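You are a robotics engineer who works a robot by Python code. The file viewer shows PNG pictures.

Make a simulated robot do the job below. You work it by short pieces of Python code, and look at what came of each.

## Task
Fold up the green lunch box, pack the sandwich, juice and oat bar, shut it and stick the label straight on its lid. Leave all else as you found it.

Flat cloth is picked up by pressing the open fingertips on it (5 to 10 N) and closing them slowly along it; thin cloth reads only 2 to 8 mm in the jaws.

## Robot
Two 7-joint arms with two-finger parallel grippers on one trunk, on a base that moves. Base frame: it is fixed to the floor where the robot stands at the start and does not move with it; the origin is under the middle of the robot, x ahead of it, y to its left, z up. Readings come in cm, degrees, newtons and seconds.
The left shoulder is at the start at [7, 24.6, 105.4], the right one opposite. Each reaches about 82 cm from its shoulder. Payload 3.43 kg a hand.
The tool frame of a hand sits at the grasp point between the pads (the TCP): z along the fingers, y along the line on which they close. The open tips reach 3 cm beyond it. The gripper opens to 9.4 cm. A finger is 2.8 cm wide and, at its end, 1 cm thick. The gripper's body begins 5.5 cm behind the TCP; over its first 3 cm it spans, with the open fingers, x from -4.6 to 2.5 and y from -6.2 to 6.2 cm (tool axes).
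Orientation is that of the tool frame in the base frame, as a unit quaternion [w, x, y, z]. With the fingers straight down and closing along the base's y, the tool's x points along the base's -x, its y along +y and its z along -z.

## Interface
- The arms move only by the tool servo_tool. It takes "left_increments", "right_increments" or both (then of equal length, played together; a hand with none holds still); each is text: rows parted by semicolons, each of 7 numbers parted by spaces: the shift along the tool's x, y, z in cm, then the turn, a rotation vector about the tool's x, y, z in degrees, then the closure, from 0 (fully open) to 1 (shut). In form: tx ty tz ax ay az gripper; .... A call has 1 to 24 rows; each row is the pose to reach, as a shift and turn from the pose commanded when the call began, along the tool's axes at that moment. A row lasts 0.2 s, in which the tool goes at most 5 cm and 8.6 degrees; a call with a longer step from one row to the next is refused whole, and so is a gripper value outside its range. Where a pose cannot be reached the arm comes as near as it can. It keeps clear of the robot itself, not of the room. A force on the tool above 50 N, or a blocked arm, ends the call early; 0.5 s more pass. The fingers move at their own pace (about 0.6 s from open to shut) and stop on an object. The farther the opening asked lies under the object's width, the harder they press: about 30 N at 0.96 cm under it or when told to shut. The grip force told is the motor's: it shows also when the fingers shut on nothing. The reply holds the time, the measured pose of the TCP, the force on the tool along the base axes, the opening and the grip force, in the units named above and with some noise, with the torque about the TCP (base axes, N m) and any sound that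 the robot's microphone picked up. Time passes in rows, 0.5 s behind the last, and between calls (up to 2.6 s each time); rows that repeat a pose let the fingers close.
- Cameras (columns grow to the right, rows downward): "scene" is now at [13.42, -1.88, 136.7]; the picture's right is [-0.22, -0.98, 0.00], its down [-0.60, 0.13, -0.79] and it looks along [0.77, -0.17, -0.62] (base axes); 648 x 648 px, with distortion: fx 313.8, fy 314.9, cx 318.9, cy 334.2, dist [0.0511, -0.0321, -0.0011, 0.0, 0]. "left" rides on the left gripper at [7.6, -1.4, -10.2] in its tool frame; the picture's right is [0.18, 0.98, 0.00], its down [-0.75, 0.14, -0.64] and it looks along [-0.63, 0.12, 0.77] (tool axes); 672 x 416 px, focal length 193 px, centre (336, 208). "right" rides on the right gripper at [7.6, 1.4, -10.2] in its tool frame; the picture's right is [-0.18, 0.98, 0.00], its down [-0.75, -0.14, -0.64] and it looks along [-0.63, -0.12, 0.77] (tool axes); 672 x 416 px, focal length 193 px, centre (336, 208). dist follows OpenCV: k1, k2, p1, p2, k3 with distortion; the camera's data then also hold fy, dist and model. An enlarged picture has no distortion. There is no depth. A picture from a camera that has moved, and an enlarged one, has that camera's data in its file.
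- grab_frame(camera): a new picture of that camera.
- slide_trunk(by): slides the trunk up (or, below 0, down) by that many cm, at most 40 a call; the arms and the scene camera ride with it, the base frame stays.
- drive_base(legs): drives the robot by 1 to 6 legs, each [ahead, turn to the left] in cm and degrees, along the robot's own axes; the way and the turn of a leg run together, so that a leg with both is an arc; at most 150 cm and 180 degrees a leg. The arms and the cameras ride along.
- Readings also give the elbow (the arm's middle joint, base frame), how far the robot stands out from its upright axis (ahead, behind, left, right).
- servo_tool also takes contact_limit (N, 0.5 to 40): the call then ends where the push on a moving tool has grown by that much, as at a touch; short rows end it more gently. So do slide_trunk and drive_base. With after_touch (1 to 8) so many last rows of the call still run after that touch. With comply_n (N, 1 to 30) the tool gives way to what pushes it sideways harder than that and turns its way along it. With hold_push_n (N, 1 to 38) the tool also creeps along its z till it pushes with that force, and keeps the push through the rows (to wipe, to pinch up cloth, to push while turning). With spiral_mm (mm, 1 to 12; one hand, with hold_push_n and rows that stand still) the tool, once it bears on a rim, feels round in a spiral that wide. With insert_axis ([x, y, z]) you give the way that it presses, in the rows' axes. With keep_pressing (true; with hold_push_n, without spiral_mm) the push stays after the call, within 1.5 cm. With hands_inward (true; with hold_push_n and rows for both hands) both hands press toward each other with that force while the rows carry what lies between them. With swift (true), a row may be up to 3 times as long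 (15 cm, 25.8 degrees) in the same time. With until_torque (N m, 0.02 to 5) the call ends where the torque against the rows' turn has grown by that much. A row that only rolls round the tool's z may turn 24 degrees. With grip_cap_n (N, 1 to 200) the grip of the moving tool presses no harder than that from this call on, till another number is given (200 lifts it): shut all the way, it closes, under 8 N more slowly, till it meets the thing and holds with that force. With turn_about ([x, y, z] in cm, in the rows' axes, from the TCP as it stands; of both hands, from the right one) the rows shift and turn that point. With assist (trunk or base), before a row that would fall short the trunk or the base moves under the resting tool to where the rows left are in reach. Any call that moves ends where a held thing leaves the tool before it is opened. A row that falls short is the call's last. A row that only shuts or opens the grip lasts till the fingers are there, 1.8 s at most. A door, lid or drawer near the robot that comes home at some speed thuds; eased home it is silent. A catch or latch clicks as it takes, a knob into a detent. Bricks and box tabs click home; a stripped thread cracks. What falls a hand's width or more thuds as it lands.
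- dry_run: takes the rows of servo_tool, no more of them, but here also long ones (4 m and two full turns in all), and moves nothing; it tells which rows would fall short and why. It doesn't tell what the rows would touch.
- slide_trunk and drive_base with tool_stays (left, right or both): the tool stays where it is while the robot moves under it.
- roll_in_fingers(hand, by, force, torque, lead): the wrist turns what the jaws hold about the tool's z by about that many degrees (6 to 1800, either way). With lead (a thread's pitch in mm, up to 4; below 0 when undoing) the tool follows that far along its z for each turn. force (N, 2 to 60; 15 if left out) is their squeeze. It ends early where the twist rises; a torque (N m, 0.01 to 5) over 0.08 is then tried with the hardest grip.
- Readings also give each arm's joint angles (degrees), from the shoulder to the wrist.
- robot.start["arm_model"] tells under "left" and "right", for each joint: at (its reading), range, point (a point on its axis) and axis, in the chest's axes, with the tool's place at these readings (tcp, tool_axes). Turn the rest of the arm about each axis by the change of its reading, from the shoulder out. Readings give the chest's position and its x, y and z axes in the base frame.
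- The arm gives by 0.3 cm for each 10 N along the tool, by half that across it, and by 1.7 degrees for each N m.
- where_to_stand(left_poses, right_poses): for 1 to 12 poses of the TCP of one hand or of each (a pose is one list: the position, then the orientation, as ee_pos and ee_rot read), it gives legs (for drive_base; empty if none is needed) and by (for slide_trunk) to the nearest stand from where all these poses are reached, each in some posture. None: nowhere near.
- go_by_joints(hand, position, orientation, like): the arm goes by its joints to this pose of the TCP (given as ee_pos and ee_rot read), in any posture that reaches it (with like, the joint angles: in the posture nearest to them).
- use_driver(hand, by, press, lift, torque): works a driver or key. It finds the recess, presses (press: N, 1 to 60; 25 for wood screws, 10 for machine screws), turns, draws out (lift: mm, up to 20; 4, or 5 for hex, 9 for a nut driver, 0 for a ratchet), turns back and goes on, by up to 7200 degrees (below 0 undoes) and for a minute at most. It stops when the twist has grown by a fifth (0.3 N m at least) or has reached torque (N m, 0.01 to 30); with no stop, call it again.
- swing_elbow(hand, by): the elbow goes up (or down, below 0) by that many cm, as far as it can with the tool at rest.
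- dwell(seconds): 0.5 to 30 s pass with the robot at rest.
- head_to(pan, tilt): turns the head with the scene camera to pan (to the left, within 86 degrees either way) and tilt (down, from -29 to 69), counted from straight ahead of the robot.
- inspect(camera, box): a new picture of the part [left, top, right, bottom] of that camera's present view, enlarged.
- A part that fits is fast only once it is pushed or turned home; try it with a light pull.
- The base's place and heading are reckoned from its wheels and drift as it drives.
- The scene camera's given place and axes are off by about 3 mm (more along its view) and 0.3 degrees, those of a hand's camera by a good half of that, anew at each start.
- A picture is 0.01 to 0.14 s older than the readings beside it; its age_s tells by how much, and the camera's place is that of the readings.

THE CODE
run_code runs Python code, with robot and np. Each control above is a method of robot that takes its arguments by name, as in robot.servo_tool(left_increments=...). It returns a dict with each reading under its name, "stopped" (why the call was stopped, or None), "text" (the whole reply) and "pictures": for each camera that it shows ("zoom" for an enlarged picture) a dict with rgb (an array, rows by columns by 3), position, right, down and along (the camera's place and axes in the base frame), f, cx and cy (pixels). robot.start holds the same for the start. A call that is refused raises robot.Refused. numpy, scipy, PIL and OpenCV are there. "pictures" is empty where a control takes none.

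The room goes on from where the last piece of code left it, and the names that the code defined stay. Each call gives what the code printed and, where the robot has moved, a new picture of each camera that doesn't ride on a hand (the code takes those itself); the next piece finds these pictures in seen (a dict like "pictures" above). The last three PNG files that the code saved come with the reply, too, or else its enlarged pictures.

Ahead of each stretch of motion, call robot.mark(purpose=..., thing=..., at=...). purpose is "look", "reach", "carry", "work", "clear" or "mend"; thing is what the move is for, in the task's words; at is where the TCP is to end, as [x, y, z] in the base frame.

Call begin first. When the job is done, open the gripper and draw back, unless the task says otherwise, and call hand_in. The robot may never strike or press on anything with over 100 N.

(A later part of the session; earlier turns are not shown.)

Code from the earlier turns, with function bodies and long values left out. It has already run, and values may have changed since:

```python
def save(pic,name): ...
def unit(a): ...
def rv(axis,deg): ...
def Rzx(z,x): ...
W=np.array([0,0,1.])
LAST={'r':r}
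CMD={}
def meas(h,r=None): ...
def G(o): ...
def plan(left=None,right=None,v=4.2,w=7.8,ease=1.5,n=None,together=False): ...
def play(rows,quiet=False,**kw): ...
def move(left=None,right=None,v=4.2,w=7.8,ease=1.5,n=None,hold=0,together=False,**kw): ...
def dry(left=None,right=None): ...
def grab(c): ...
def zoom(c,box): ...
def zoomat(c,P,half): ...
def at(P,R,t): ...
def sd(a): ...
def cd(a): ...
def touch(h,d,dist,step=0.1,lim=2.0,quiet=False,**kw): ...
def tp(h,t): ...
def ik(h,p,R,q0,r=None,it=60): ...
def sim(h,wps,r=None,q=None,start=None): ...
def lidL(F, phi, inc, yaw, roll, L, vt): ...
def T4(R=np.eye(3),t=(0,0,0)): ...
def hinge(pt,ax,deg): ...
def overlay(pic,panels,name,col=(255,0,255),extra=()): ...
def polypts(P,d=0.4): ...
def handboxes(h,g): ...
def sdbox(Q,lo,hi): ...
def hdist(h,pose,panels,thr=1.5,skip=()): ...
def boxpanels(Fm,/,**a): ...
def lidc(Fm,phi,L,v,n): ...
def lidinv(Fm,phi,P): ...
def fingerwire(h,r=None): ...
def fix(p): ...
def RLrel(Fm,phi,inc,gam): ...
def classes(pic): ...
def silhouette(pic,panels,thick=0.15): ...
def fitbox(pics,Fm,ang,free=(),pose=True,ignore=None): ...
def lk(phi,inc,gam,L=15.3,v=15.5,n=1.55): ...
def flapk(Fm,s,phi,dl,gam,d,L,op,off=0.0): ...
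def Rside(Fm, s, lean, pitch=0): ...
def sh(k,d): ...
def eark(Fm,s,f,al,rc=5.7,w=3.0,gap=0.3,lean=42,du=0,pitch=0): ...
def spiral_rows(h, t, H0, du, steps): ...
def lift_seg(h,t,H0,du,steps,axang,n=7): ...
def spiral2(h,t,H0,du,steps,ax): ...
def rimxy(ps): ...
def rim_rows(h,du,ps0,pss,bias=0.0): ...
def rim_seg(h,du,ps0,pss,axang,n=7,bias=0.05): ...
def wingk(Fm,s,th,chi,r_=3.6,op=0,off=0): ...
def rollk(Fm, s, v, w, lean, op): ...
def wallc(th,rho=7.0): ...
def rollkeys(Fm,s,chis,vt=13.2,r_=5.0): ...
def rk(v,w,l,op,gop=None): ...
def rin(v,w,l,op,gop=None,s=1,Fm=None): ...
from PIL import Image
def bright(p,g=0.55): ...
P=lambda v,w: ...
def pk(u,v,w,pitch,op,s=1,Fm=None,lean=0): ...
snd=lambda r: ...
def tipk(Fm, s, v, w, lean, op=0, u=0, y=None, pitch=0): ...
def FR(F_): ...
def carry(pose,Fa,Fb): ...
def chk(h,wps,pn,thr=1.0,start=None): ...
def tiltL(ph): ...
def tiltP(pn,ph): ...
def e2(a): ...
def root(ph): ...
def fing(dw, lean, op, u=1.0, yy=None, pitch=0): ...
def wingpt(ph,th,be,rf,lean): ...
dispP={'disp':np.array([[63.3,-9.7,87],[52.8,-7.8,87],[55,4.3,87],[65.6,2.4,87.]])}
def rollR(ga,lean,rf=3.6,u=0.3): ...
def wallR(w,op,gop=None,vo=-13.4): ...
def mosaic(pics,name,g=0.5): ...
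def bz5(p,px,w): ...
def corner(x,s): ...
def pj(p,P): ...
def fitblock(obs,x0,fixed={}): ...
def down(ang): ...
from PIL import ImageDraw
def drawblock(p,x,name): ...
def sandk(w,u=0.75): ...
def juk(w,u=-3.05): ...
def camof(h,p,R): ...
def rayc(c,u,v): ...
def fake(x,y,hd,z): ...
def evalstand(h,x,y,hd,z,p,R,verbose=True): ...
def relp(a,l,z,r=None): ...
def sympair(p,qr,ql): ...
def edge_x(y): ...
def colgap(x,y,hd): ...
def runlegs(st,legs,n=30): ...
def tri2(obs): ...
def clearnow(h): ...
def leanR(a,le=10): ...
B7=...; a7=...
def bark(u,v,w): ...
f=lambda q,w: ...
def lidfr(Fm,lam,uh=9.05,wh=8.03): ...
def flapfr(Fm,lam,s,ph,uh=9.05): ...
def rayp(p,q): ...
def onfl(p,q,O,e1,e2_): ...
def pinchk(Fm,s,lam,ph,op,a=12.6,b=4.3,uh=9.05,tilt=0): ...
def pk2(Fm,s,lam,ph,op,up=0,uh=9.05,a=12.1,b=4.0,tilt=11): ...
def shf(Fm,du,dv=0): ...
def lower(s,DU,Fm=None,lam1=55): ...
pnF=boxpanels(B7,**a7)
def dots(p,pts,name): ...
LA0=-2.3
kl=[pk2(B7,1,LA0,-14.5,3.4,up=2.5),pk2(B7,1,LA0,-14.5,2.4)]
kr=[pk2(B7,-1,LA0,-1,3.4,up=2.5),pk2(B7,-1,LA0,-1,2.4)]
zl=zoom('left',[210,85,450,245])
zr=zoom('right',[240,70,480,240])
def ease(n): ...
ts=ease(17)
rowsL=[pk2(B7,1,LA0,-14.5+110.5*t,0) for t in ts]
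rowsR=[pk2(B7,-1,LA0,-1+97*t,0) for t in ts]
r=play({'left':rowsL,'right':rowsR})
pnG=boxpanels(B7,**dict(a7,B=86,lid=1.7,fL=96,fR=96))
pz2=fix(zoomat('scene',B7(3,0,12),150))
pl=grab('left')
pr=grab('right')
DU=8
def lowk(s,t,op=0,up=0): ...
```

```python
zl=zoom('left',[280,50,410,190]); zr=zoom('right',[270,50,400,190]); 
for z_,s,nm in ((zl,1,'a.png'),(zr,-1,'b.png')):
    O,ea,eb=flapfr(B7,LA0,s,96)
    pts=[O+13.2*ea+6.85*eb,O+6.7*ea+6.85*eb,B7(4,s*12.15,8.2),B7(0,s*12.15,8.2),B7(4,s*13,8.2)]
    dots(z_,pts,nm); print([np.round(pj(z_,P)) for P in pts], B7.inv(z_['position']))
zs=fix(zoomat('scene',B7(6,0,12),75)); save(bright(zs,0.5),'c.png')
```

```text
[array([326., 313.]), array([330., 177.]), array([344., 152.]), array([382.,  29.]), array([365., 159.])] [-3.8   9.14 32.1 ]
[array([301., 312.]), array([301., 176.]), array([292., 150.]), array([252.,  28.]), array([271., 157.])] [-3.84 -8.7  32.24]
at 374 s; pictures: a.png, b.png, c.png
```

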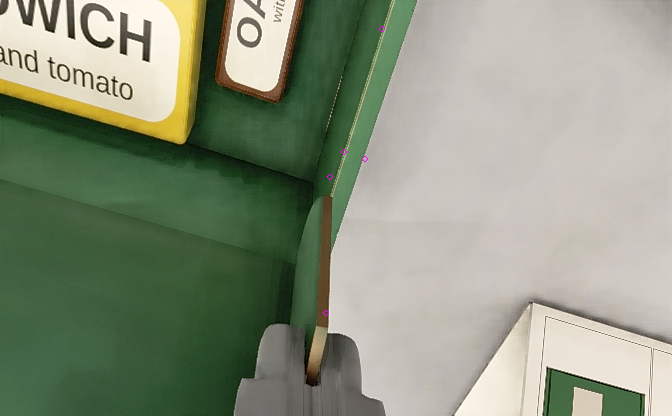

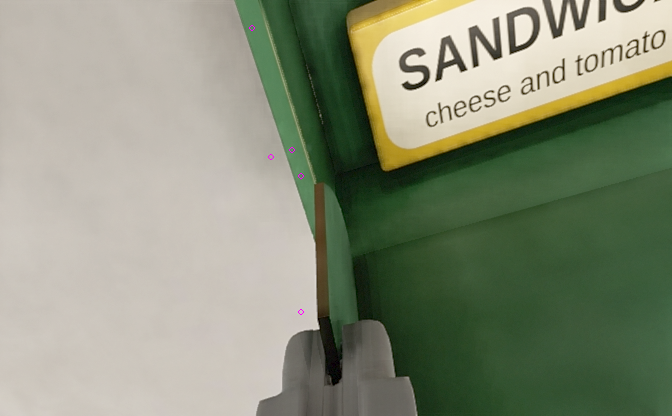

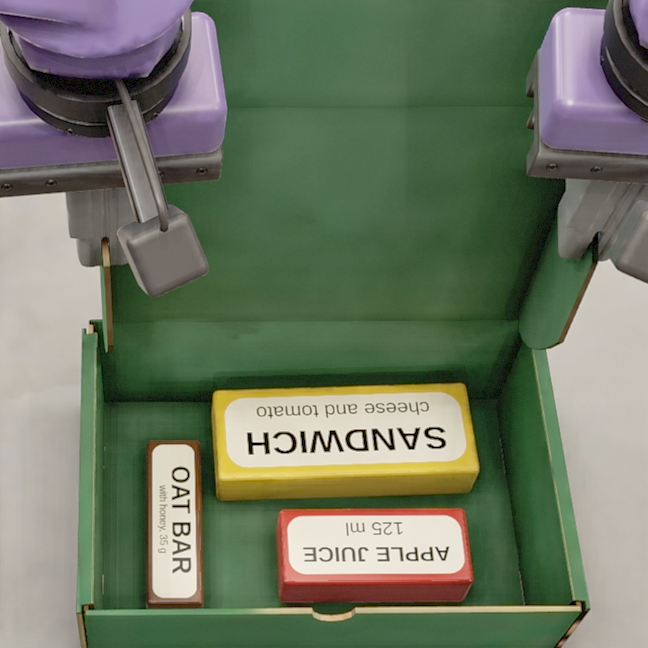

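```python
def lowk(s,t,op=0,up=0):
    p,R_,g=pk2(shf(B7,DU*t),s,LA0+(55-LA0)*t,96,op,up=up,uh=9.05-0.3*t); return (p-s*0.15*min(1,4*t)*B7.v+0.0*W,R_,g)
ts=ease(16)
robot.mark(purpose='work',thing='lid of the lunch box',at=[float(x) for x in lowk(1,1)[0]])
r=play({'left':[lowk(1,t) for t in ts[:9]],'right':[lowk(-1,t) for t in ts[:9]]}); print(snd(r))
ok=not r['stopped'] and max(np.abs(r['left_force']).max(),np.abs(r['right_force']).max())<14
t_=ts[8]
if ok:
    r=play({'left':[lowk(1,t) for t in ts[9:]],'right':[lowk(-1,t) for t in ts[9:]]}); print(snd(r)); t_=1
B8=shf(B7,DU*t_); lam=LA0+(55-LA0)*t_
pnG=boxpanels(B8,**dict(a7,B=88,lid=lam+2,fL=96,fR=96))
pz2=fix(zoomat('scene',B8(-2,0,8),130)); overlay(bright(pz2,0.7),pnG,'c.png')
pl=grab('left'); overlay(bright(pl,0.6),pnG,'a.png'); pr=grab('right'); overlay(bright(pr,0.6),pnG,'b.png')
```

```text
t 376.5 stopped: None ["left joints allow a turn about the tool's z of: [200.0, -20.0]", "right joints allow a turn about the tool's z of: [50.0, -360.0]"]
  left p [ 70.89 -21.29  98.65] F [-0.8  0.2 -0.1] M [ 0.15 -0.13  0.02] open 0.21 gf 16.3 elb [ 56.72   1.92 135.93] q [ 117    7   47  116 -106  -72  151]
  right p [ 71.97 -43.84  98.87] F [-1.1 -1.6  6.1] M [0.02 0.04 0.04] open 0.22 gf 15.6 elb [ 52.35 -64.51 138.27] q [ 130   35   24  132 -133  -57  142]
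[]
t 378.4 stopped: None ["left joints allow a turn about the tool's z of: [150.0, -30.0]", "right joints allow a turn about the tool's z of: [0.0, -160.0]"]
  left p [ 70.79 -21.23  93.02] F [ 1.2 -0.6 -3.1] M [ 0.17 -0.11  0.06] open 0.21 gf 15.8 elb [ 58.31   3.75 121.16] q [  87   10   50  111 -134 -111  172]
  right p [ 71.87 -43.87  92.98] F [-2.4  0.1  6.1] M [-0.05 -0.09  0.04] open 0.22 gf 15.4 elb [ 55.37 -65.72 125.9 ] q [ 100   39   29  126 -163  -93  169]
[]
at 378 s; pictures: scene, c.png, a.png, b.png
```

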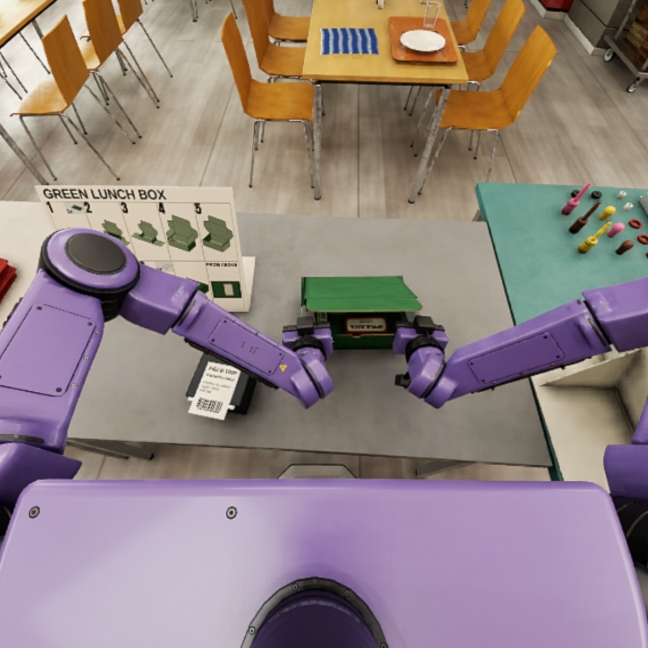

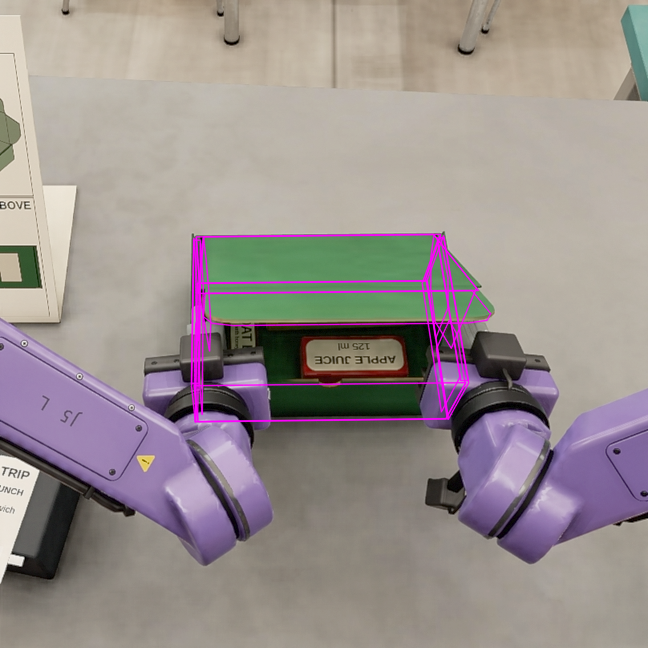

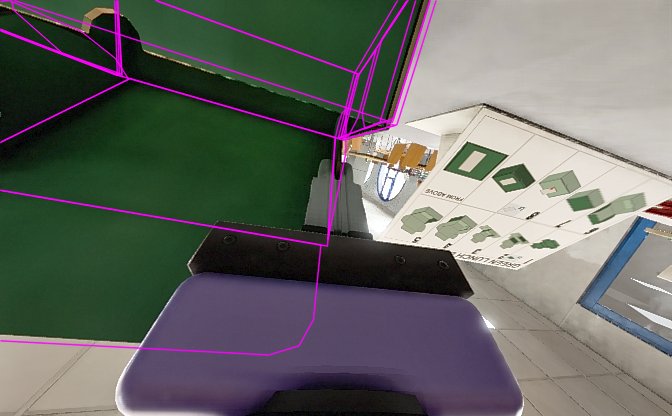

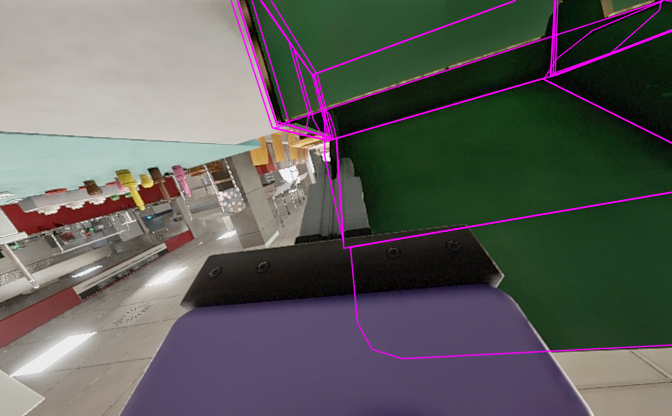

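```python
B8=shf(B7,8.15); AG=dict(a7,B=88,lid=57,fL=92,fR=92,tuck=0)
def lidk(Fm,lam,a,v,gap=0,uh=8.7):
    H,ea,en=lidfr(Fm,lam,uh); R_=Rzx(-W,-Fm.v)
    P=H+a*ea+v*Fm.v-0.12*en+gap*W+1.0*Fm.u     # front finger's outer corner on the lid
    return (at(P,R_,[0,0,3]),R_,1.0)
def tk(Fm,u,v,w,pitch,roll,op=0):
    R_=rv(Fm.v,-pitch)@down(Fm.ang+180+roll); return (at(Fm(u,v,w),R_,[0,0,3]),R_,G(op))
k1=lowk(-1,1,2.4,up=4.2); k2=(k1[0]-8*B8.v+0.5*W,rv(B8.v,8)@k1[1],G(1))
wr=[k1,k2,tk(B8,-4,-21,17,28,25),tk(B8,3.5,-13,17,5,65),lidk(B8,55,6,-3,2.5),lidk(B8,55,6,-3,0.9)]
pnH={k:v for k,v in boxpanels(B8,**AG).items() if k in('F','B','lid','fR','tuck','rR','wR')}
chk('right',wr[1:],pnH,1.2,start=k1); d=dry(right=wr); q=sim('right',wr+[lidk(B8,90,6,-3)])
```

```text
0 {}
1 {}
2 {}
3 {}
4 {('f+', 'lid'): 0.8}
right hand would fall short: row 2, 3 (row 2: joint 5, 7 at its end (1 is at the shoulder); short by 4.2 cm and 4.0 degrees; another posture of the arm reaches the last pose; with assist the robot looks for a place from which the rows are in reach)
right p [ 68.1  -44.01  94.65] err 0.00 q [ 101   43   28  134 -162  -99  169] elb [ 54.08 -67.74 126.32] wr [ 50.75 -44.42 102.39] (np.float64(23.4), 'fore', 'nbtop')
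right p [ 68.46 -52.    95.15] err 3.80 q [ 125   42    3  137 -163  -77  171] elb [ 51.28 -68.33 134.78] wr [ 52.2  -52.29 105.29] (np.float64(24.6), 'fore', 'nbtop')
right p [ 73.3  -53.64  99.65] err 3.71 q [ 147   20   -2  125 -133  -12   95] elb [ 48.98 -59.32 145.79] wr [ 64.38 -54.05 116.42] (np.float64(20.9), 'fore', 'nbtop')
right p [ 81.57 -45.26  99.99] err 0.00 q [ 129  -18  -13   88 -160   49   84] elb [ 54.29 -40.37 140.03] wr [ 79.92 -45.34 118.92] (np.float64(24.6), 'cam', 'nbtop')
right p [ 82.74 -35.2   97.07] err 3.28 q [ 119  -22  -12   72 -163   60   71] elb [ 55.95 -38.56 135.59] wr [ 83.57 -38.52 116.49] (np.float64(31.8), 'hand', 'cardside')
right p [ 82.74 -35.2   95.47] err 3.14 q [ 117  -22  -12   71 -163   58   72] elb [ 56.37 -38.56 134.57] wr [ 83.54 -38.38 114.84] (np.float64(31.7), 'hand', 'cardside')
right p [ 81.58 -35.25  91.15] err 2.89 q [ 113  -22  -11   71 -163   52   74] elb [ 57.04 -38.48 132.53] wr [ 82.29 -37.87 110.42] (np.float64(31.5), 'hand', 'cardside')
at 378 s; pictures: scene
```

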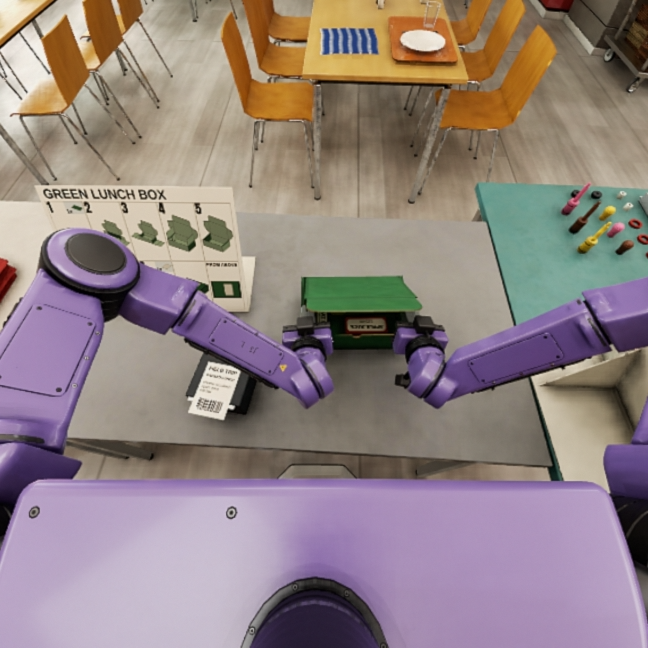

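```python
def tk(Fm,u,v,w,pitch,roll,op=0,yaw=0):
    R_=rv(W,yaw)@rv(Fm.v,-pitch)@down(Fm.ang+180+roll); return (at(Fm(u,v,w),R_,[0,0,3]),R_,G(op))
print(B8.inv(k1[0]+3*k1[1][:,2]))
for roll2,yaw2 in ((25,0),(35,-8),(40,0)):
    wr=[k1,tk(B8,-7.8,-17,13.6,57,roll2,1,yaw2),tk(B8,-3.5,-18.5,17,28,roll2+25),tk(B8,3.5,-12,17,5,85),lidk(B8,55,6,-3,2.5),lidk(B8,55,6,-3,0.9)]
    print(roll2,yaw2); chk('right',wr[1:4],pnH,1.2,start=k1)
    rows=plan(right=wr)['right']
    d=dry(right=rows[:24]); print(len(rows))
q=sim('right',wr+[lidk(B8,90,6,-3)])
```

```text
[ -7.43 -11.2   13.42]
25 0
0 {}
1 {}
2 {}
right hand would fall short: row 7, 8, 9, 10 (row 7: joint 5, 7 at its end (1 is at the shoulder); short by 0.7 cm and 3.0 degrees; another posture of the arm reaches the last pose; with assist the robot looks for a place from which the rows are in reach)
20
35 -8
0 {}
1 {}
2 {}
every row is in reach
21
40 0
0 {}
1 {}
2 {}
right hand would fall short: row 9, 10, 11, 12, 13, 14, 15, 16, 17, 18, 19, 20, 21 (row 9: joint 5, 7 at its end (1 is at the shoulder); short by 0.3 cm and 1.0 degrees; another posture of the arm reaches the last pose; with assist the robot looks for a place from which the rows are in reach)
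21
right p [ 68.1  -44.01  94.65] err 0.00 q [ 101   43   28  134 -162  -99  169] elb [ 54.08 -67.74 126.32] wr [ 50.75 -44.42 102.39] (np.float64(23.4), 'fore', 'nbtop')
right p [ 68.21 -49.87  95.23] err 0.12 q [ 125   15    0  137 -163  -81  151] elb [ 56.13 -56.3  138.45] wr [ 52.3  -50.59 105.58] (np.float64(24.2), 'fore', 'nbtop')
right p [ 73.68 -51.12  99.65] err 1.69 q [ 145    9   -2  124 -160   -9   90] elb [ 50.15 -53.82 146.56] wr [ 64.77 -51.53 116.42] (np.float64(23.4), 'cam', 'nbtop')
right p [ 81.53 -44.26  99.99] err 0.02 q [ 130  -18  -11   88 -163   48   67] elb [ 54.23 -40.61 140.27] wr [ 79.87 -44.34 118.92] (np.float64(24.5), 'cam', 'nbend')
right p [ 82.74 -35.2   97.07] err 3.28 q [ 119  -22  -12   72 -163   60   71] elb [ 55.95 -38.56 135.59] wr [ 83.57 -38.52 116.49] (np.float64(31.8), 'hand', 'cardside')
right p [ 82.74 -35.2   95.47] err 3.14 q [ 117  -22  -12   71 -163   58   72] elb [ 56.37 -38.56 134.57] wr [ 83.54 -38.38 114.84] (np.float64(31.7), 'hand', 'cardside')
right p [ 81.58 -35.25  91.15] err 2.89 q [ 113  -22  -11   71 -163   52   74] elb [ 57.04 -38.48 132.53] wr [ 82.29 -37.87 110.42] (np.float64(31.5), 'hand', 'cardside')
at 378 s; pictures: scene
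```

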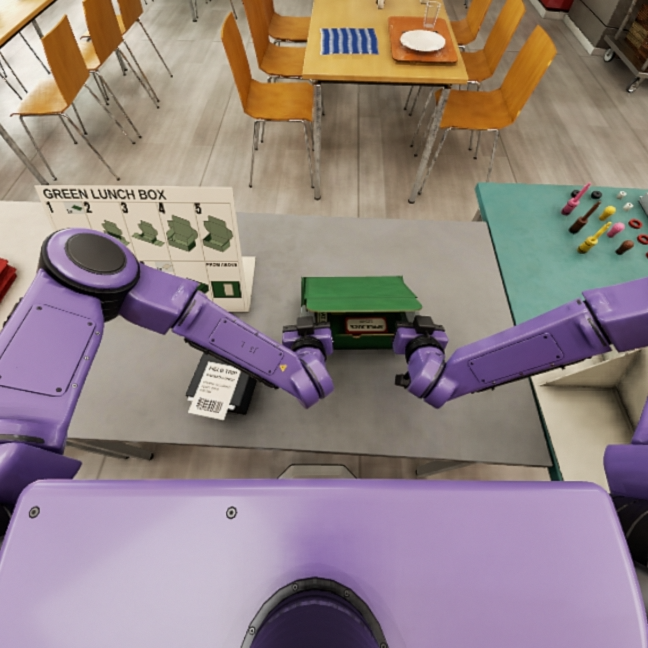

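```python
def trace(h,rows,q=None):
    q=np.array(LAST['r'][h+'_joint angles']) if q is None else q; em=0; Q=[]
    for p,R,_ in rows:
        q,e,P=ik(h,p,R,q); em=max(em,e); Q.append(q)
    return em,np.array(Q)
def tk(Fm,u,v,w,pitch,roll,op=0,side=0):
    # side>0: wrist leans to +v
    R_=rv(Fm.u,-side)@rv(Fm.v,-pitch)@down(Fm.ang+180+roll) if pitch<1 else None
    z=unit(Fm.d(sd(pitch)*cd(side),-sd(side),-cd(pitch)*cd(side))); R0=rv(Fm.v,-pitch)@down(Fm.ang+180+roll)
    R_=Rzx(z,R0[:,0]-z*(R0[:,0]@z)); return (at(Fm(u,v,w),R_,[0,0,3]),R_,G(op))
def mind(h,rows,pn):
    return min([9]+[d for k in rows for d,m,q in hdist(h,k,pn,3) if q!='table'])
res=[]
for s2 in (8,14,20):
  for s3 in (8,14,20):
    for r2 in (15,30):
      for v3 in (-20,-22):
        wr=[k1,tk(B8,-7.8,-17.5,13.6,57,r2,1,s2),tk(B8,-3.5,v3,17.5,30,r2+28,0,s3),tk(B8,3.5,-13,18,6,80,0,s3*0.5),lidk(B8,55,6,-3,2.5)]
        rows=plan(right=wr)['right']; em,Q=trace('right',rows)
        res.append((round(em,2),round(Q[:,5].max()),round(Q[:,4].min()),round(mind('right',rows[3:],pnH),1),s2,s3,r2,v3))
for x in sorted(res,key=lambda x:(x[0]>0.1,x[1]))[:14]: print([float(v) for v in x])
```

```text
[0.02, -61.0, -163.0, -0.4, 20.0, 20.0, 15.0, -20.0]
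[0.02, -57.0, -163.0, 0.4, 20.0, 20.0, 15.0, -22.0]
[0.01, -54.0, -163.0, -0.1, 20.0, 20.0, 30.0, -20.0]
[0.02, -50.0, -163.0, 0.1, 20.0, 20.0, 30.0, -22.0]
[0.02, -49.0, -163.0, -0.0, 14.0, 20.0, 15.0, -20.0]
[0.01, -48.0, -163.0, 0.0, 20.0, 14.0, 15.0, -20.0]
[0.02, -45.0, -163.0, 0.8, 14.0, 20.0, 15.0, -22.0]
[0.0, -43.0, -163.0, 0.5, 20.0, 14.0, 15.0, -22.0]
[0.01, -40.0, -163.0, 0.2, 14.0, 20.0, 30.0, -20.0]
[0.01, -40.0, -163.0, 0.1, 20.0, 14.0, 30.0, -20.0]
[0.02, -34.0, -163.0, 0.1, 8.0, 20.0, 15.0, -20.0]
[0.01, -34.0, -163.0, 0.8, 14.0, 20.0, 30.0, -22.0]
[0.01, -33.0, -163.0, 0.6, 20.0, 14.0, 30.0, -22.0]
[0.01, -31.0, -163.0, 0.5, 14.0, 14.0, 15.0, -20.0]
at 378 s; pictures: none, as the robot has not moved
```

```python
res=[]
for s2 in (12,17):
  for s3 in (14,20):
    for v2 in (-20,-22):
      for v3 in (-24,-26):
        wr=[k1,tk(B8,-8.0,v2,13.6,58,15,1,s2),tk(B8,-3.5,v3,18,30,43,0,s3),tk(B8,3.5,-14,19,6,80,0,s3*0.4),lidk(B8,55,6,-3,2.5)]
        rows=plan(right=wr)['right']; em,Q=trace('right',rows)
        res.append((round(em,2),round(Q[:,5].max()),round(Q[:,6].max()),round(mind('right',rows[3:],pnH),1),s2,s3,v2,v3))
for x in sorted(res,key=lambda x:(x[0]>0.1,-x[3]))[:12]: print([float(v) for v in x])
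```

```text
[0.02, -20.0, 169.0, 2.1, 12.0, 20.0, -20.0, -24.0]
[0.02, -10.0, 169.0, 2.1, 17.0, 14.0, -20.0, -24.0]
[0.01, -39.0, 169.0, 2.1, 17.0, 20.0, -20.0, -24.0]
[0.01, -32.0, 169.0, 2.1, 17.0, 20.0, -20.0, -26.0]
[0.01, -31.0, 169.0, 2.1, 17.0, 20.0, -22.0, -24.0]
[0.02, -21.0, 169.0, 2.1, 17.0, 20.0, -22.0, -26.0]
[3.28, 60.0, 169.0, 2.1, 12.0, 14.0, -20.0, -24.0]
[3.28, 60.0, 169.0, 2.1, 12.0, 14.0, -20.0, -26.0]
[3.28, 60.0, 169.0, 2.1, 12.0, 14.0, -22.0, -24.0]
[3.28, 60.0, 169.0, 2.1, 12.0, 14.0, -22.0, -26.0]
[3.28, 60.0, 169.0, 2.1, 12.0, 20.0, -20.0, -26.0]
[3.28, 60.0, 169.0, 2.1, 12.0, 20.0, -22.0, -24.0]
at 378 s; pictures: none, as the robot has not moved
```

```python
wr=[k1,tk(B8,-8.0,-20,13.6,58,15,1,17),tk(B8,-3.5,-24,18,30,43,0,20),tk(B8,3.5,-14,19,6,80,0,8),lidk(B8,55,6,-3,2.5)]
rows=plan(right=wr)['right']; print(len(rows)); d=dry(right=rows[:24])
if 'short' not in d['text']:
    robot.mark(purpose='reach',thing='lid of the lunch box (hold it down)',at=[float(x) for x in lidk(B8,55,6,-3)[0]])
    r=play({'right':[lowk(-1,1,1.4),lowk(-1,1,2.4)]},quiet=True); print(r['stopped'])
    r=move(right=wr); print(snd(r), r['left_force'], r['left_moment'])
    pnG=boxpanels(B8,**AG)
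    pz2=fix(zoomat('scene',B8(-2,0,8),130)); overlay(bright(pz2,0.7),pnG,'c.png')
    pr=grab('right'); overlay(bright(pr,0.6),pnG,'b.png')
```

```text
22
every row is in reach
None
t 385.2 stopped: None ["right joints allow a turn about the tool's z of: [240.0, -160.0]"]
  right p [ 82.81 -35.22  97.28] F [-0.5 -0.5  0.2] M [ 0.01  0.01 -0.01] open 0.0 gf 17.6 elb [ 59.3  -53.29 132.14] q [109  13  42  72 -35 -70 -31]
[] [-0.3, 0.2, 0.5] [0.12, 0.02, 0.04]
at 385 s; pictures: scene, c.png, b.png
```

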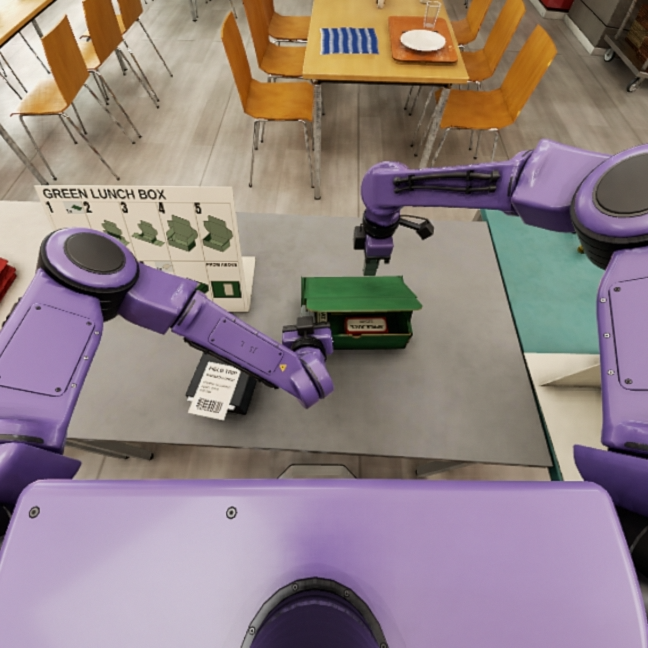

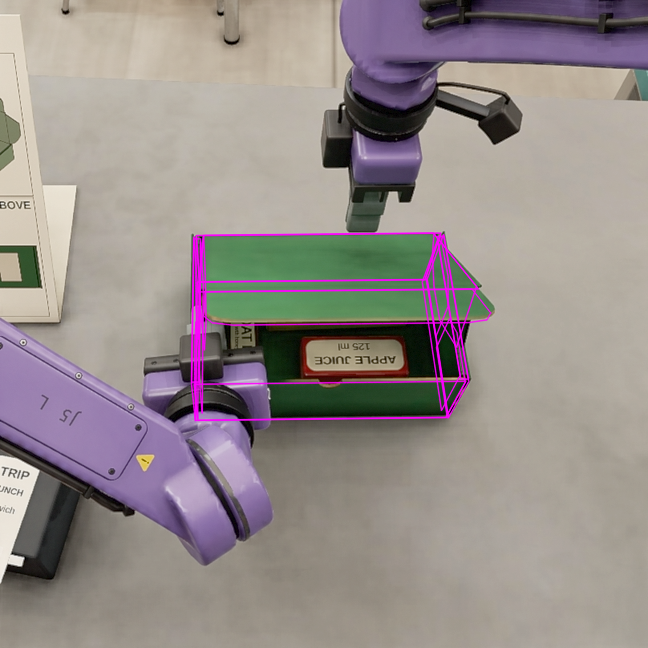

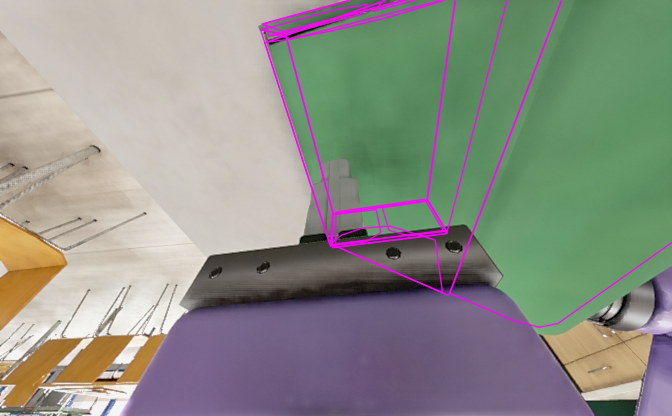

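```python
r=move(right=[lidk(B8,55,6,-3,0.8)],v=1.7,quiet=True)
r=touch('right',-W,1.6,step=0.16,lim=3.0); print(B8.inv(tp('right',[0,0,3])), B8.inv(lidk(B8,55,6,-3)[0]-3*W), r['left_force'])
def tuckpts(Fm,lam,tau,uh=8.7):
    H,ea,en=lidfr(Fm,lam,uh); C=H+16.3*ea; et=ea*cd(tau)+en*sd(tau); nt=en*cd(tau)-ea*sd(tau); return C,et,nt
def edgek(Fm,lam,tau,pitch,v=0.5,gap=0,x=0.0,r_=7.3):
    C,et,nt=tuckpts(Fm,lam,tau); R_=rv(Fm.v,-pitch)@down(Fm.ang+180)
    return (at(C+r_*et-0.1*nt+v*Fm.v,R_,[x,0,3+gap]),R_,1.0)
k1L=lowk(1,1,2.4,up=4.2); res=[]
pnL={k:v for k,v in boxpanels(B8,**AG).items() if k in('F','B','lid','fL','tuck','rL','wL')}; pnL.update(dispP)
for s2 in (0,8,15):
  for s3 in (0,8,15):
    for r2 in (0,12):
        wl=[k1L,tk(B8,-8.5,19,14.5,58,-r2,1,-s2),tk(B8,-10.5,21,21.5,32,-r2,0,-s3),tk(B8,-10.8,11,25.5,10,0,0,-s3*0.3),edgek(B8,55,0,0,gap=2.2)]
        rows=plan(left=wl)['left']; em,Q=trace('left',rows)
        res.append((round(em,2),round(Q[:,5].max()),round(Q[:,4].min()),round(mind('left',rows[3:],pnL),1),s2,s3,r2))
for x in sorted(res,key=lambda x:(x[0]>0.1,-x[3],x[1]))[:12]: print([float(v) for v in x])
```

```text
t 388.1 stopped: stopped in row 8 (right hand): the force on the tool changed by as much as was asked; the commanded pose now lies on the row's line, as far along as the tool got ["right joints allow a turn about the tool's z of: [240.0, -150.0]", "stopped in row 8 (right hand): the force on the tool changed by as much as was asked; the commanded pose now lies on the row's line, as far along as the tool got"]
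  right p [ 82.71 -35.08  94.63] F [0.  0.7 1.3] M [-0.02  0.03 -0.01] open 0.0 gf 17.7 elb [ 59.8  -53.03 130.56] q [105  13  43  70 -38 -67 -31]
[ 4.82 -2.89 11.63] [ 4.85 -3.   11.57] [0.4, 1.2, 0.7]
[0.02, -115.0, -134.0, 2.3, 15.0, 15.0, 0.0]
[0.02, -110.0, -134.0, 2.3, 15.0, 15.0, 12.0]
[0.02, -109.0, -134.0, 2.3, 15.0, 8.0, 0.0]
[0.02, -108.0, -134.0, 2.3, 8.0, 15.0, 0.0]
[0.02, -105.0, -134.0, 2.3, 15.0, 8.0, 12.0]
[0.02, -104.0, -134.0, 2.3, 8.0, 15.0, 12.0]
[0.02, -103.0, -134.0, 2.3, 8.0, 8.0, 0.0]
[0.02, -102.0, -135.0, 2.3, 0.0, 15.0, 0.0]
[0.02, -99.0, -134.0, 2.3, 15.0, 0.0, 0.0]
[0.02, -98.0, -134.0, 2.3, 8.0, 8.0, 12.0]
[0.02, -97.0, -134.0, 2.3, 0.0, 15.0, 12.0]
[0.02, -96.0, -134.0, 2.3, 15.0, 0.0, 12.0]
at 388 s; pictures: scene
```

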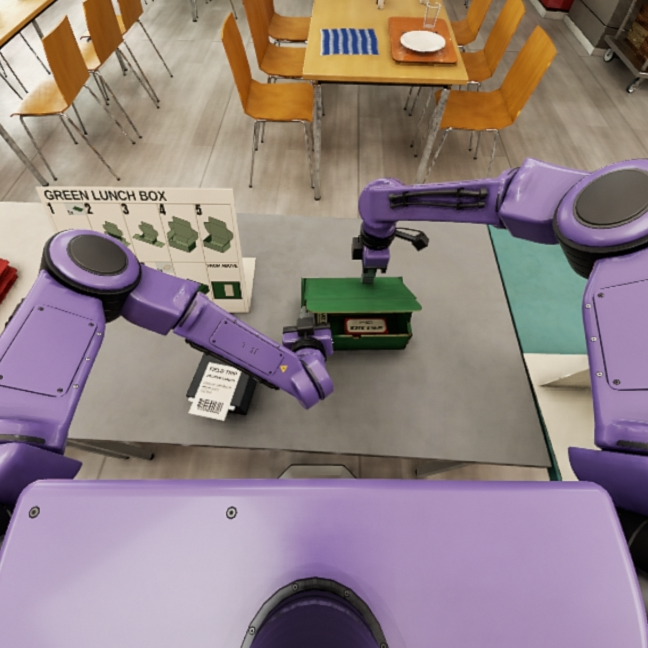

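```python
VT=2.5
wl=[k1L,tk(B8,-8.5,19,14.5,58,0,1,-4),tk(B8,-10.5,21,21.5,32,0,0,-4),tk(B8,-10.8,11.5,26,10,0,0,0),edgek(B8,54,0,0,v=VT,gap=2.6)]
rows=plan(left=wl)['left']; print(len(rows),mind('left',rows[3:],pnL)); d=dry(left=rows[:24])
if 'short' not in d['text']:
    robot.mark(purpose='reach',thing='tuck flap of the lunch box lid',at=[float(x) for x in edgek(B8,54,0,0,v=VT)[0]])
    p,R=CMD['right']
    r=play({'left':[lowk(1,1,1.4),lowk(1,1,2.4)],'right':[(p-0.1*W,R,1.0),(p-0.2*W,R,1.0)]},quiet=True); print(r['stopped'])
    r=move(left=wl); print(snd(r), r['right_force'], B8.inv(meas('right')[0]-3*W))
    pz2=fix(zoomat('scene',B8(-2,0,10),130)); overlay(bright(pz2,0.7),pnG,'c.png')
    pr=grab('right'); overlay(bright(pr,0.6),pnG,'b.png'); pl=grab('left'); overlay(bright(pl,0.6),pnG,'a.png')
```

```text
13 9
every row is in reach
None
t 391.9 stopped: None ["left joints allow a turn about the tool's z of: [220.0, -100.0]"]
  left p [ 67.1  -30.32 107.73] F [-0.2 -0.4 -0.3] M [ 0.01 -0.01  0.  ] open 0.0 gf 3.0 elb [ 58.43   2.25 129.96] q [ 100    8   83   91  -49 -101  114]
[] [0.8, -0.6, 2.5] [ 4.75 -2.72 11.64]
at 392 s; pictures: scene, c.png, b.png, a.png
```

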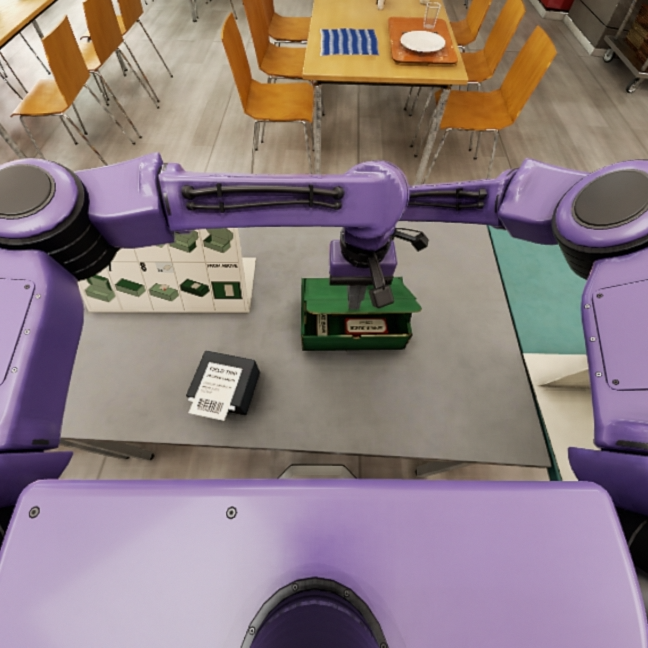

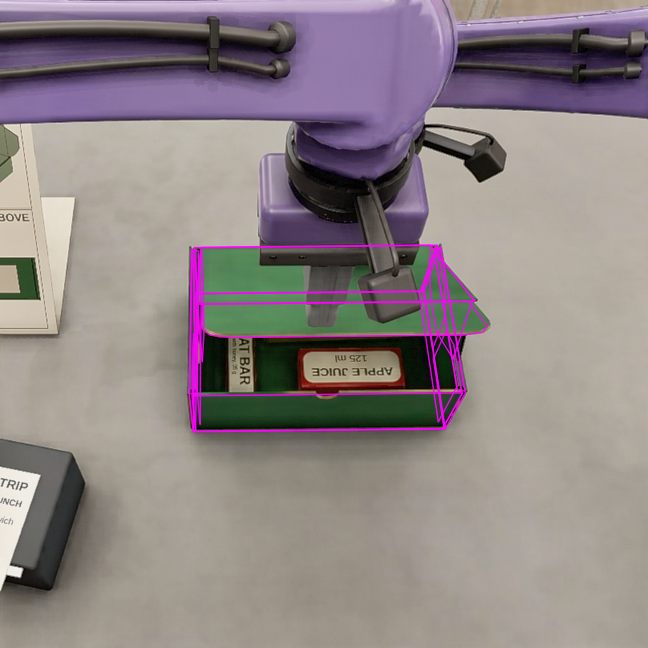

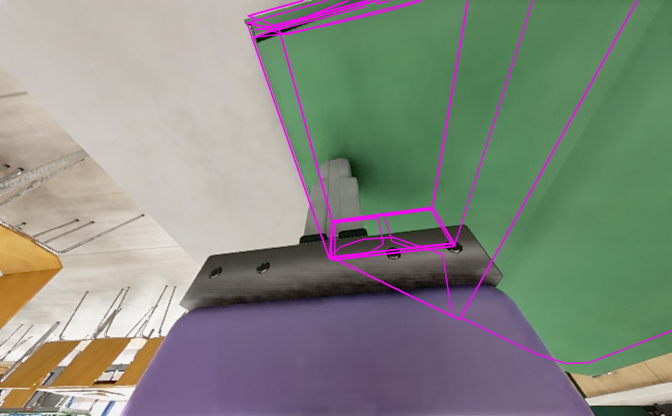

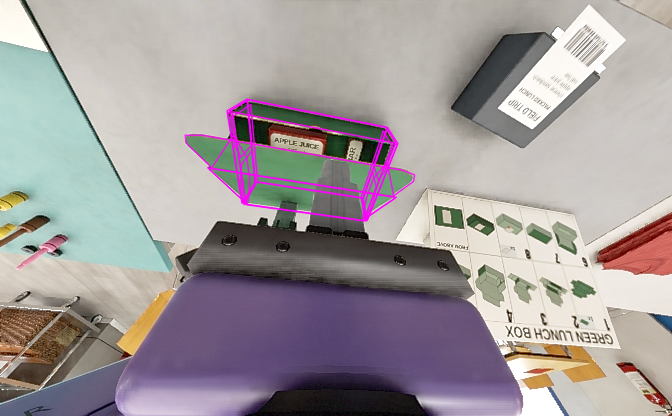

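```python
ps=grab('scene'); pl=grab('left'); pr=grab('right')
save(ps,'s.png'); mosaic([pl,pr],'lr.png',0.7)
C,et,nt=tuckpts(B8,55,0); print(C,C+7.3*et); print(meas('left'),meas('right'))
z=zoomat('scene',C+3*et+2*B8.v,120); save(z,'z.png')
print(LAST['r']['text'])
```

```text
[ 73.11 -32.63  97.38] [ 67.13 -32.9  101.57]
(array([ 67.1 , -30.32, 107.73]), array([[-1.  , -0.05,  0.  ],
       [-0.05,  1.  , -0.  ],
       [ 0.  , -0.  , -1.  ]])) (array([ 82.62, -34.92,  94.64]), array([[ 0.04, -1.  , -0.  ],
       [-1.  , -0.04, -0.  ],
       [ 0.  ,  0.  , -1.  ]]))
time: 391.9
left_ee_pos: [67.1, -30.32, 107.73]
left_ee_rot: [0.0, -0.023, 1.0, -0.001]
left_force: [-0.2, -0.4, -0.3]
left_moment: [0.01, -0.01, 0.0]
left_opening: 0.0
left_finger_force: 3.0
left_joint angles: [100.0, 8.5, 82.6, 91.3, -48.8, -101.2, 113.6]
left_elbow: [58.43, 2.25, 129.96]
right_ee_pos: [82.62, -34.92, 94.64]
right_ee_rot: [0.001, 0.722, -0.692, 0.0]
right_force: [0.8, -0.6, 2.5]
right_moment: [-0.01, 0.01, 0.01]
right_opening: 0.0
right_finger_force: 17.4
right_joint angles: [104.7, 12.6, 43.1, 69.9, -38.3, -67.2, -31.2]
right_elbow: [59.9, -52.99, 130.49]
left joints allow a turn about the tool's z of: [220.0, -100.0]
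trunk travel left (down, up): [-83.1, 0.9]
robot x, y, heading: [23.55, -25.27, 1.8]
stands out: [64.7, 27.2, 31.9, 36.8]
chest position: [23.56, -25.12, 125.12]
chest axes: [[0.9995, 0.033, 0.0002], [-0.033, 0.9995, 0.0], [-0.0002, 0.0, 1.0]]
head pan, tilt: [0.0, 62.0]
at 392 s; pictures: s.png, lr.png, z.png
```

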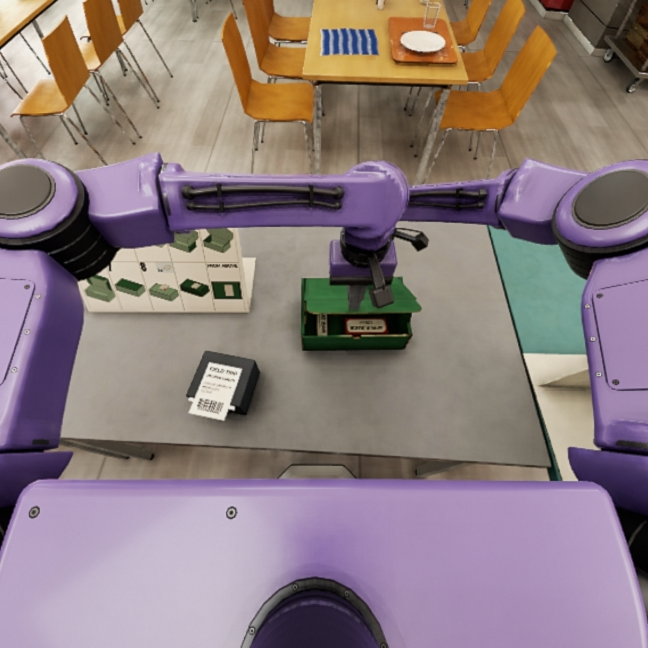

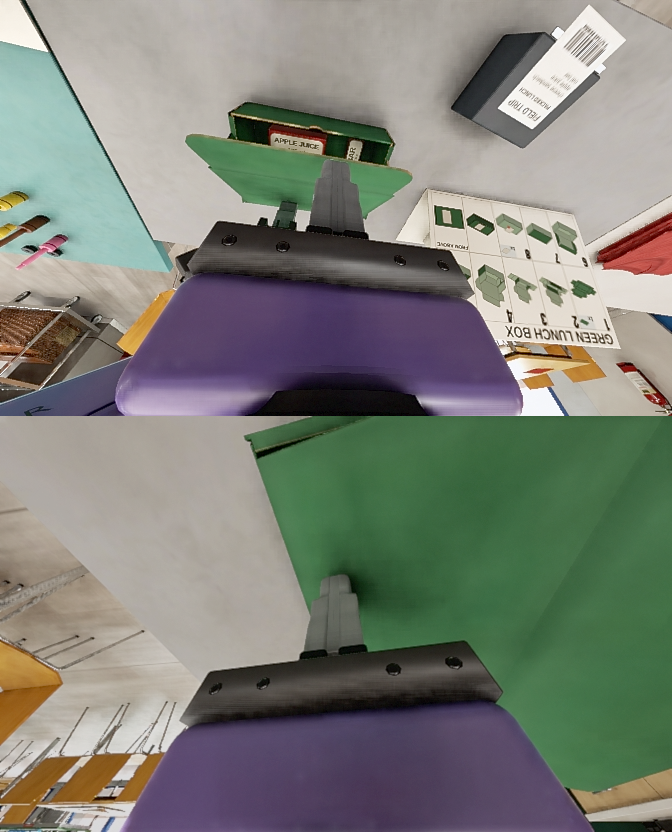

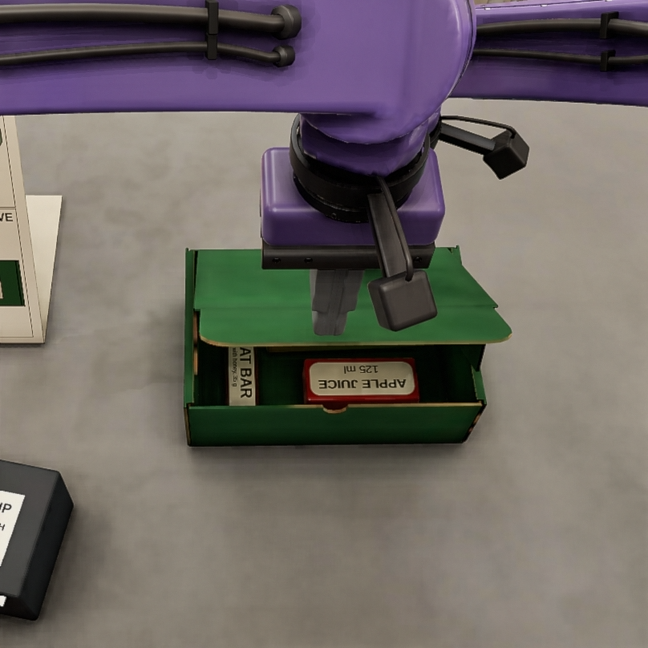

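```python
def tuckpan(Fm,lam,tau,uh=8.7):
    H,ea,en=lidfr(Fm,lam,uh); C,et,nt=tuckpts(Fm,lam,tau,uh); V=Fm.v
    return {'lid':np.array([H-11.85*V,H+11.85*V,C+11.85*V,C-11.85*V]),'tuck':np.array([C-11.85*V,C+11.85*V,C+11.85*V+7.3*et,C-11.85*V+7.3*et]),
            'front':np.array([Fm(-8.45,-12.3,8.05),Fm(-8.45,12.3,8.05),Fm(-8.45,12.3,0),Fm(-8.45,-12.3,0)])}
pn=tuckpan(B8,55,0)
zl=zoom('left',[170,80,430,241]); overlay(zl,pn,'zl.png')
zs=fix(zoomat('scene',B8(-6,0,12),75)); overlay(zs,pn,'zs.png')
overlay(grab('right'),pn,'zr.png')
```

```text
at 392 s; pictures: zl.png, zs.png, zr.png
```

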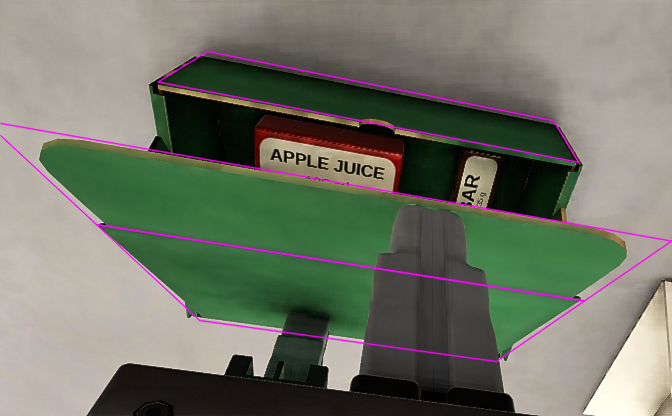

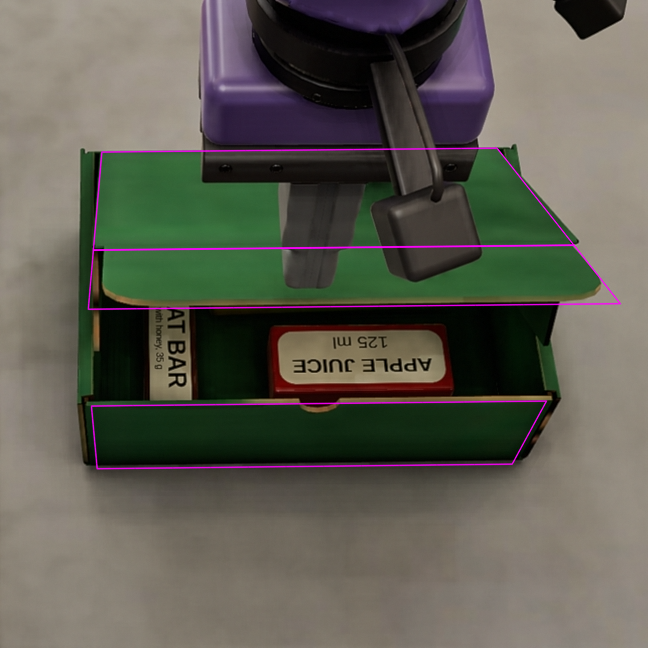

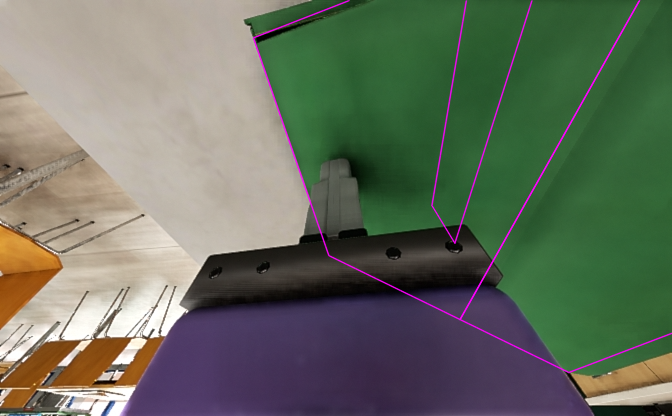

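```python
VT=2.5
w1=[edgek(B8,55,0,2,VT,gap=0.0),edgek(B8,55,10,8,VT),edgek(B8,55,20,14,VT),edgek(B8,55,28,18,VT),edgek(B8,55,36,21,VT)]
w2=[edgek(B8,55,46,22,VT),edgek(B8,55,57,22,VT)]+[edgek(B8,55,t,p,VT,x=-1.4,r_=r_) for t,p,r_ in ((68,20,5.8),(80,17,5.7),(92,14,5.5),(104,11,5.4))]
dry(left=w1+w2)
q=sim('left',w1+w2)
```

```text
every row is in reach
left p [ 66.97 -30.41 104.65] err 0.00 q [ 97   8  81  93 -56 -97 114] elb [ 58.58   1.91 128.3 ] wr [ 66.29 -30.44 123.63] (np.float64(31.3), 'hand', 'disp1')
left p [ 66.01 -30.45 103.53] err 0.00 q [ 98   8  79  99 -64 -94 119] elb [ 58.54   2.08 128.56] wr [ 63.35 -30.57 122.34] (np.float64(30.3), 'hand', 'disp1')
left p [ 65.25 -30.48 102.28] err 0.00 q [ 99   8  76 103 -71 -92 125] elb [ 58.53   1.84 128.75] wr [ 60.64 -30.69 120.71] (np.float64(29.3), 'hand', 'disp1')
left p [ 64.84 -30.5  101.22] err 0.00 q [ 99   7  74 105 -77 -91 129] elb [ 58.56   1.46 128.71] wr [ 58.96 -30.77 119.29] (np.float64(28.5), 'hand', 'disp1')
left p [ 64.63 -30.51 100.15] err 0.00 q [ 98   6  72 107 -81 -90 132] elb [ 58.61   1.03 128.48] wr [ 57.81 -30.82 117.88] (np.float64(27.8), 'hand', 'disp1')
left p [ 64.69 -30.51  98.87] err 0.00 q [ 97   6  71 107 -84 -90 133] elb [ 58.69   0.75 127.82] wr [ 57.57 -30.83 116.48] (np.float64(26.9), 'hand', 'disp1')
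left p [ 65.07 -30.49  97.52] err 0.00 q [ 96   5  69 105 -86 -88 133] elb [ 58.77   0.6  126.95] wr [ 57.94 -30.81 115.13] (np.float64(26.1), 'hand', 'disp1')
left p [ 65.74 -30.46  96.64] err 0.00 q [ 94   6  70 103 -86 -87 129] elb [ 58.8    0.73 126.15] wr [ 59.23 -30.75 114.49] (np.float64(25.6), 'hand', 'disp1')
left p [ 66.68 -30.42  95.88] err 0.00 q [ 92   6  70  99 -84 -86 125] elb [ 58.81   0.88 125.29] wr [ 61.12 -30.67 114.04] (np.float64(25.2), 'hand', 'disp1')
left p [ 67.83 -30.37  95.39] err 0.00 q [ 91   6  71  95 -81 -85 119] elb [ 58.81   0.93 124.57] wr [ 63.23 -30.57 113.83] (np.float64(25.1), 'hand', 'disp1')
left p [ 69.02 -30.31  95.05] err 0.00 q [ 89   6  72  91 -78 -85 114] elb [ 58.79   0.82 123.91] wr [ 65.38 -30.48 113.7 ] (np.float64(25.1), 'hand', 'disp1')
at 392 s; pictures: scene
```

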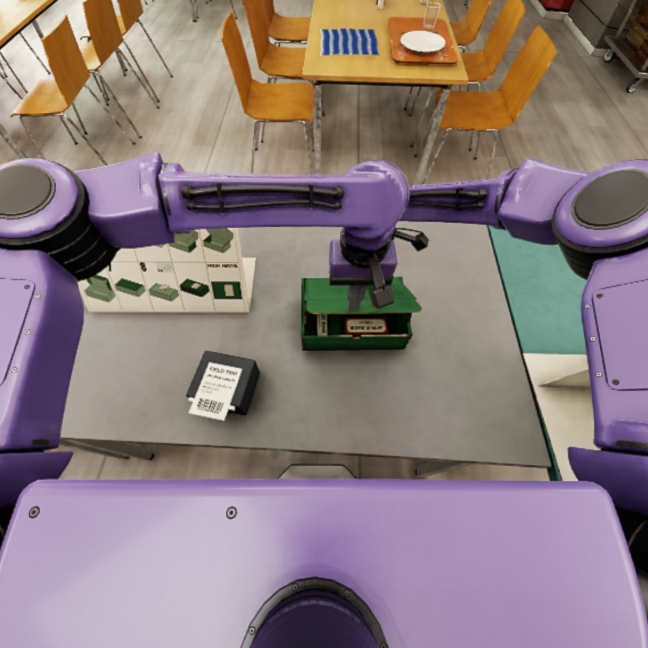

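```python
w1=[edgek(B8,55,0,2,VT,r_=7.2),edgek(B8,55,10,8,VT,r_=7.2),edgek(B8,55,20,14,VT,r_=7.2),edgek(B8,55,28,18,VT,r_=7.2),edgek(B8,55,36,21,VT,r_=7.2)]
robot.mark(purpose='work',thing='tuck flap of the lunch box lid',at=[float(x) for x in w1[-1][0]])
r=move(left=w1,v=0.8,w=3.0,contact_limit=18); print(snd(r), r['right_force'])
def tview(lam,tau,Fm=None):
    pn=tuckpan(Fm or B8,lam,tau)
    overlay(zoom('left',[170,80,430,241]),pn,'zl.png')
    overlay(fix(zoomat('scene',B8(-6,0,12),75)),pn,'zs.png')
    overlay(grab('right'),pn,'zr.png')
tview(55,36)
```

```text
t 396.0 stopped: None ["left joints allow a turn about the tool's z of: [300.0, -40.0]"]
  left p [ 64.52 -30.43 100.22] F [-1.5  0.   1.4] M [0.   0.03 0.01] open 0.0 gf 3.2 elb [ 58.84   1.23 128.13] q [ 97   7  72 107 -82 -91 132]
[] [-1.2, 0.7, -0.5]
at 396 s; pictures: scene, zl.png, zs.png, zr.png
```

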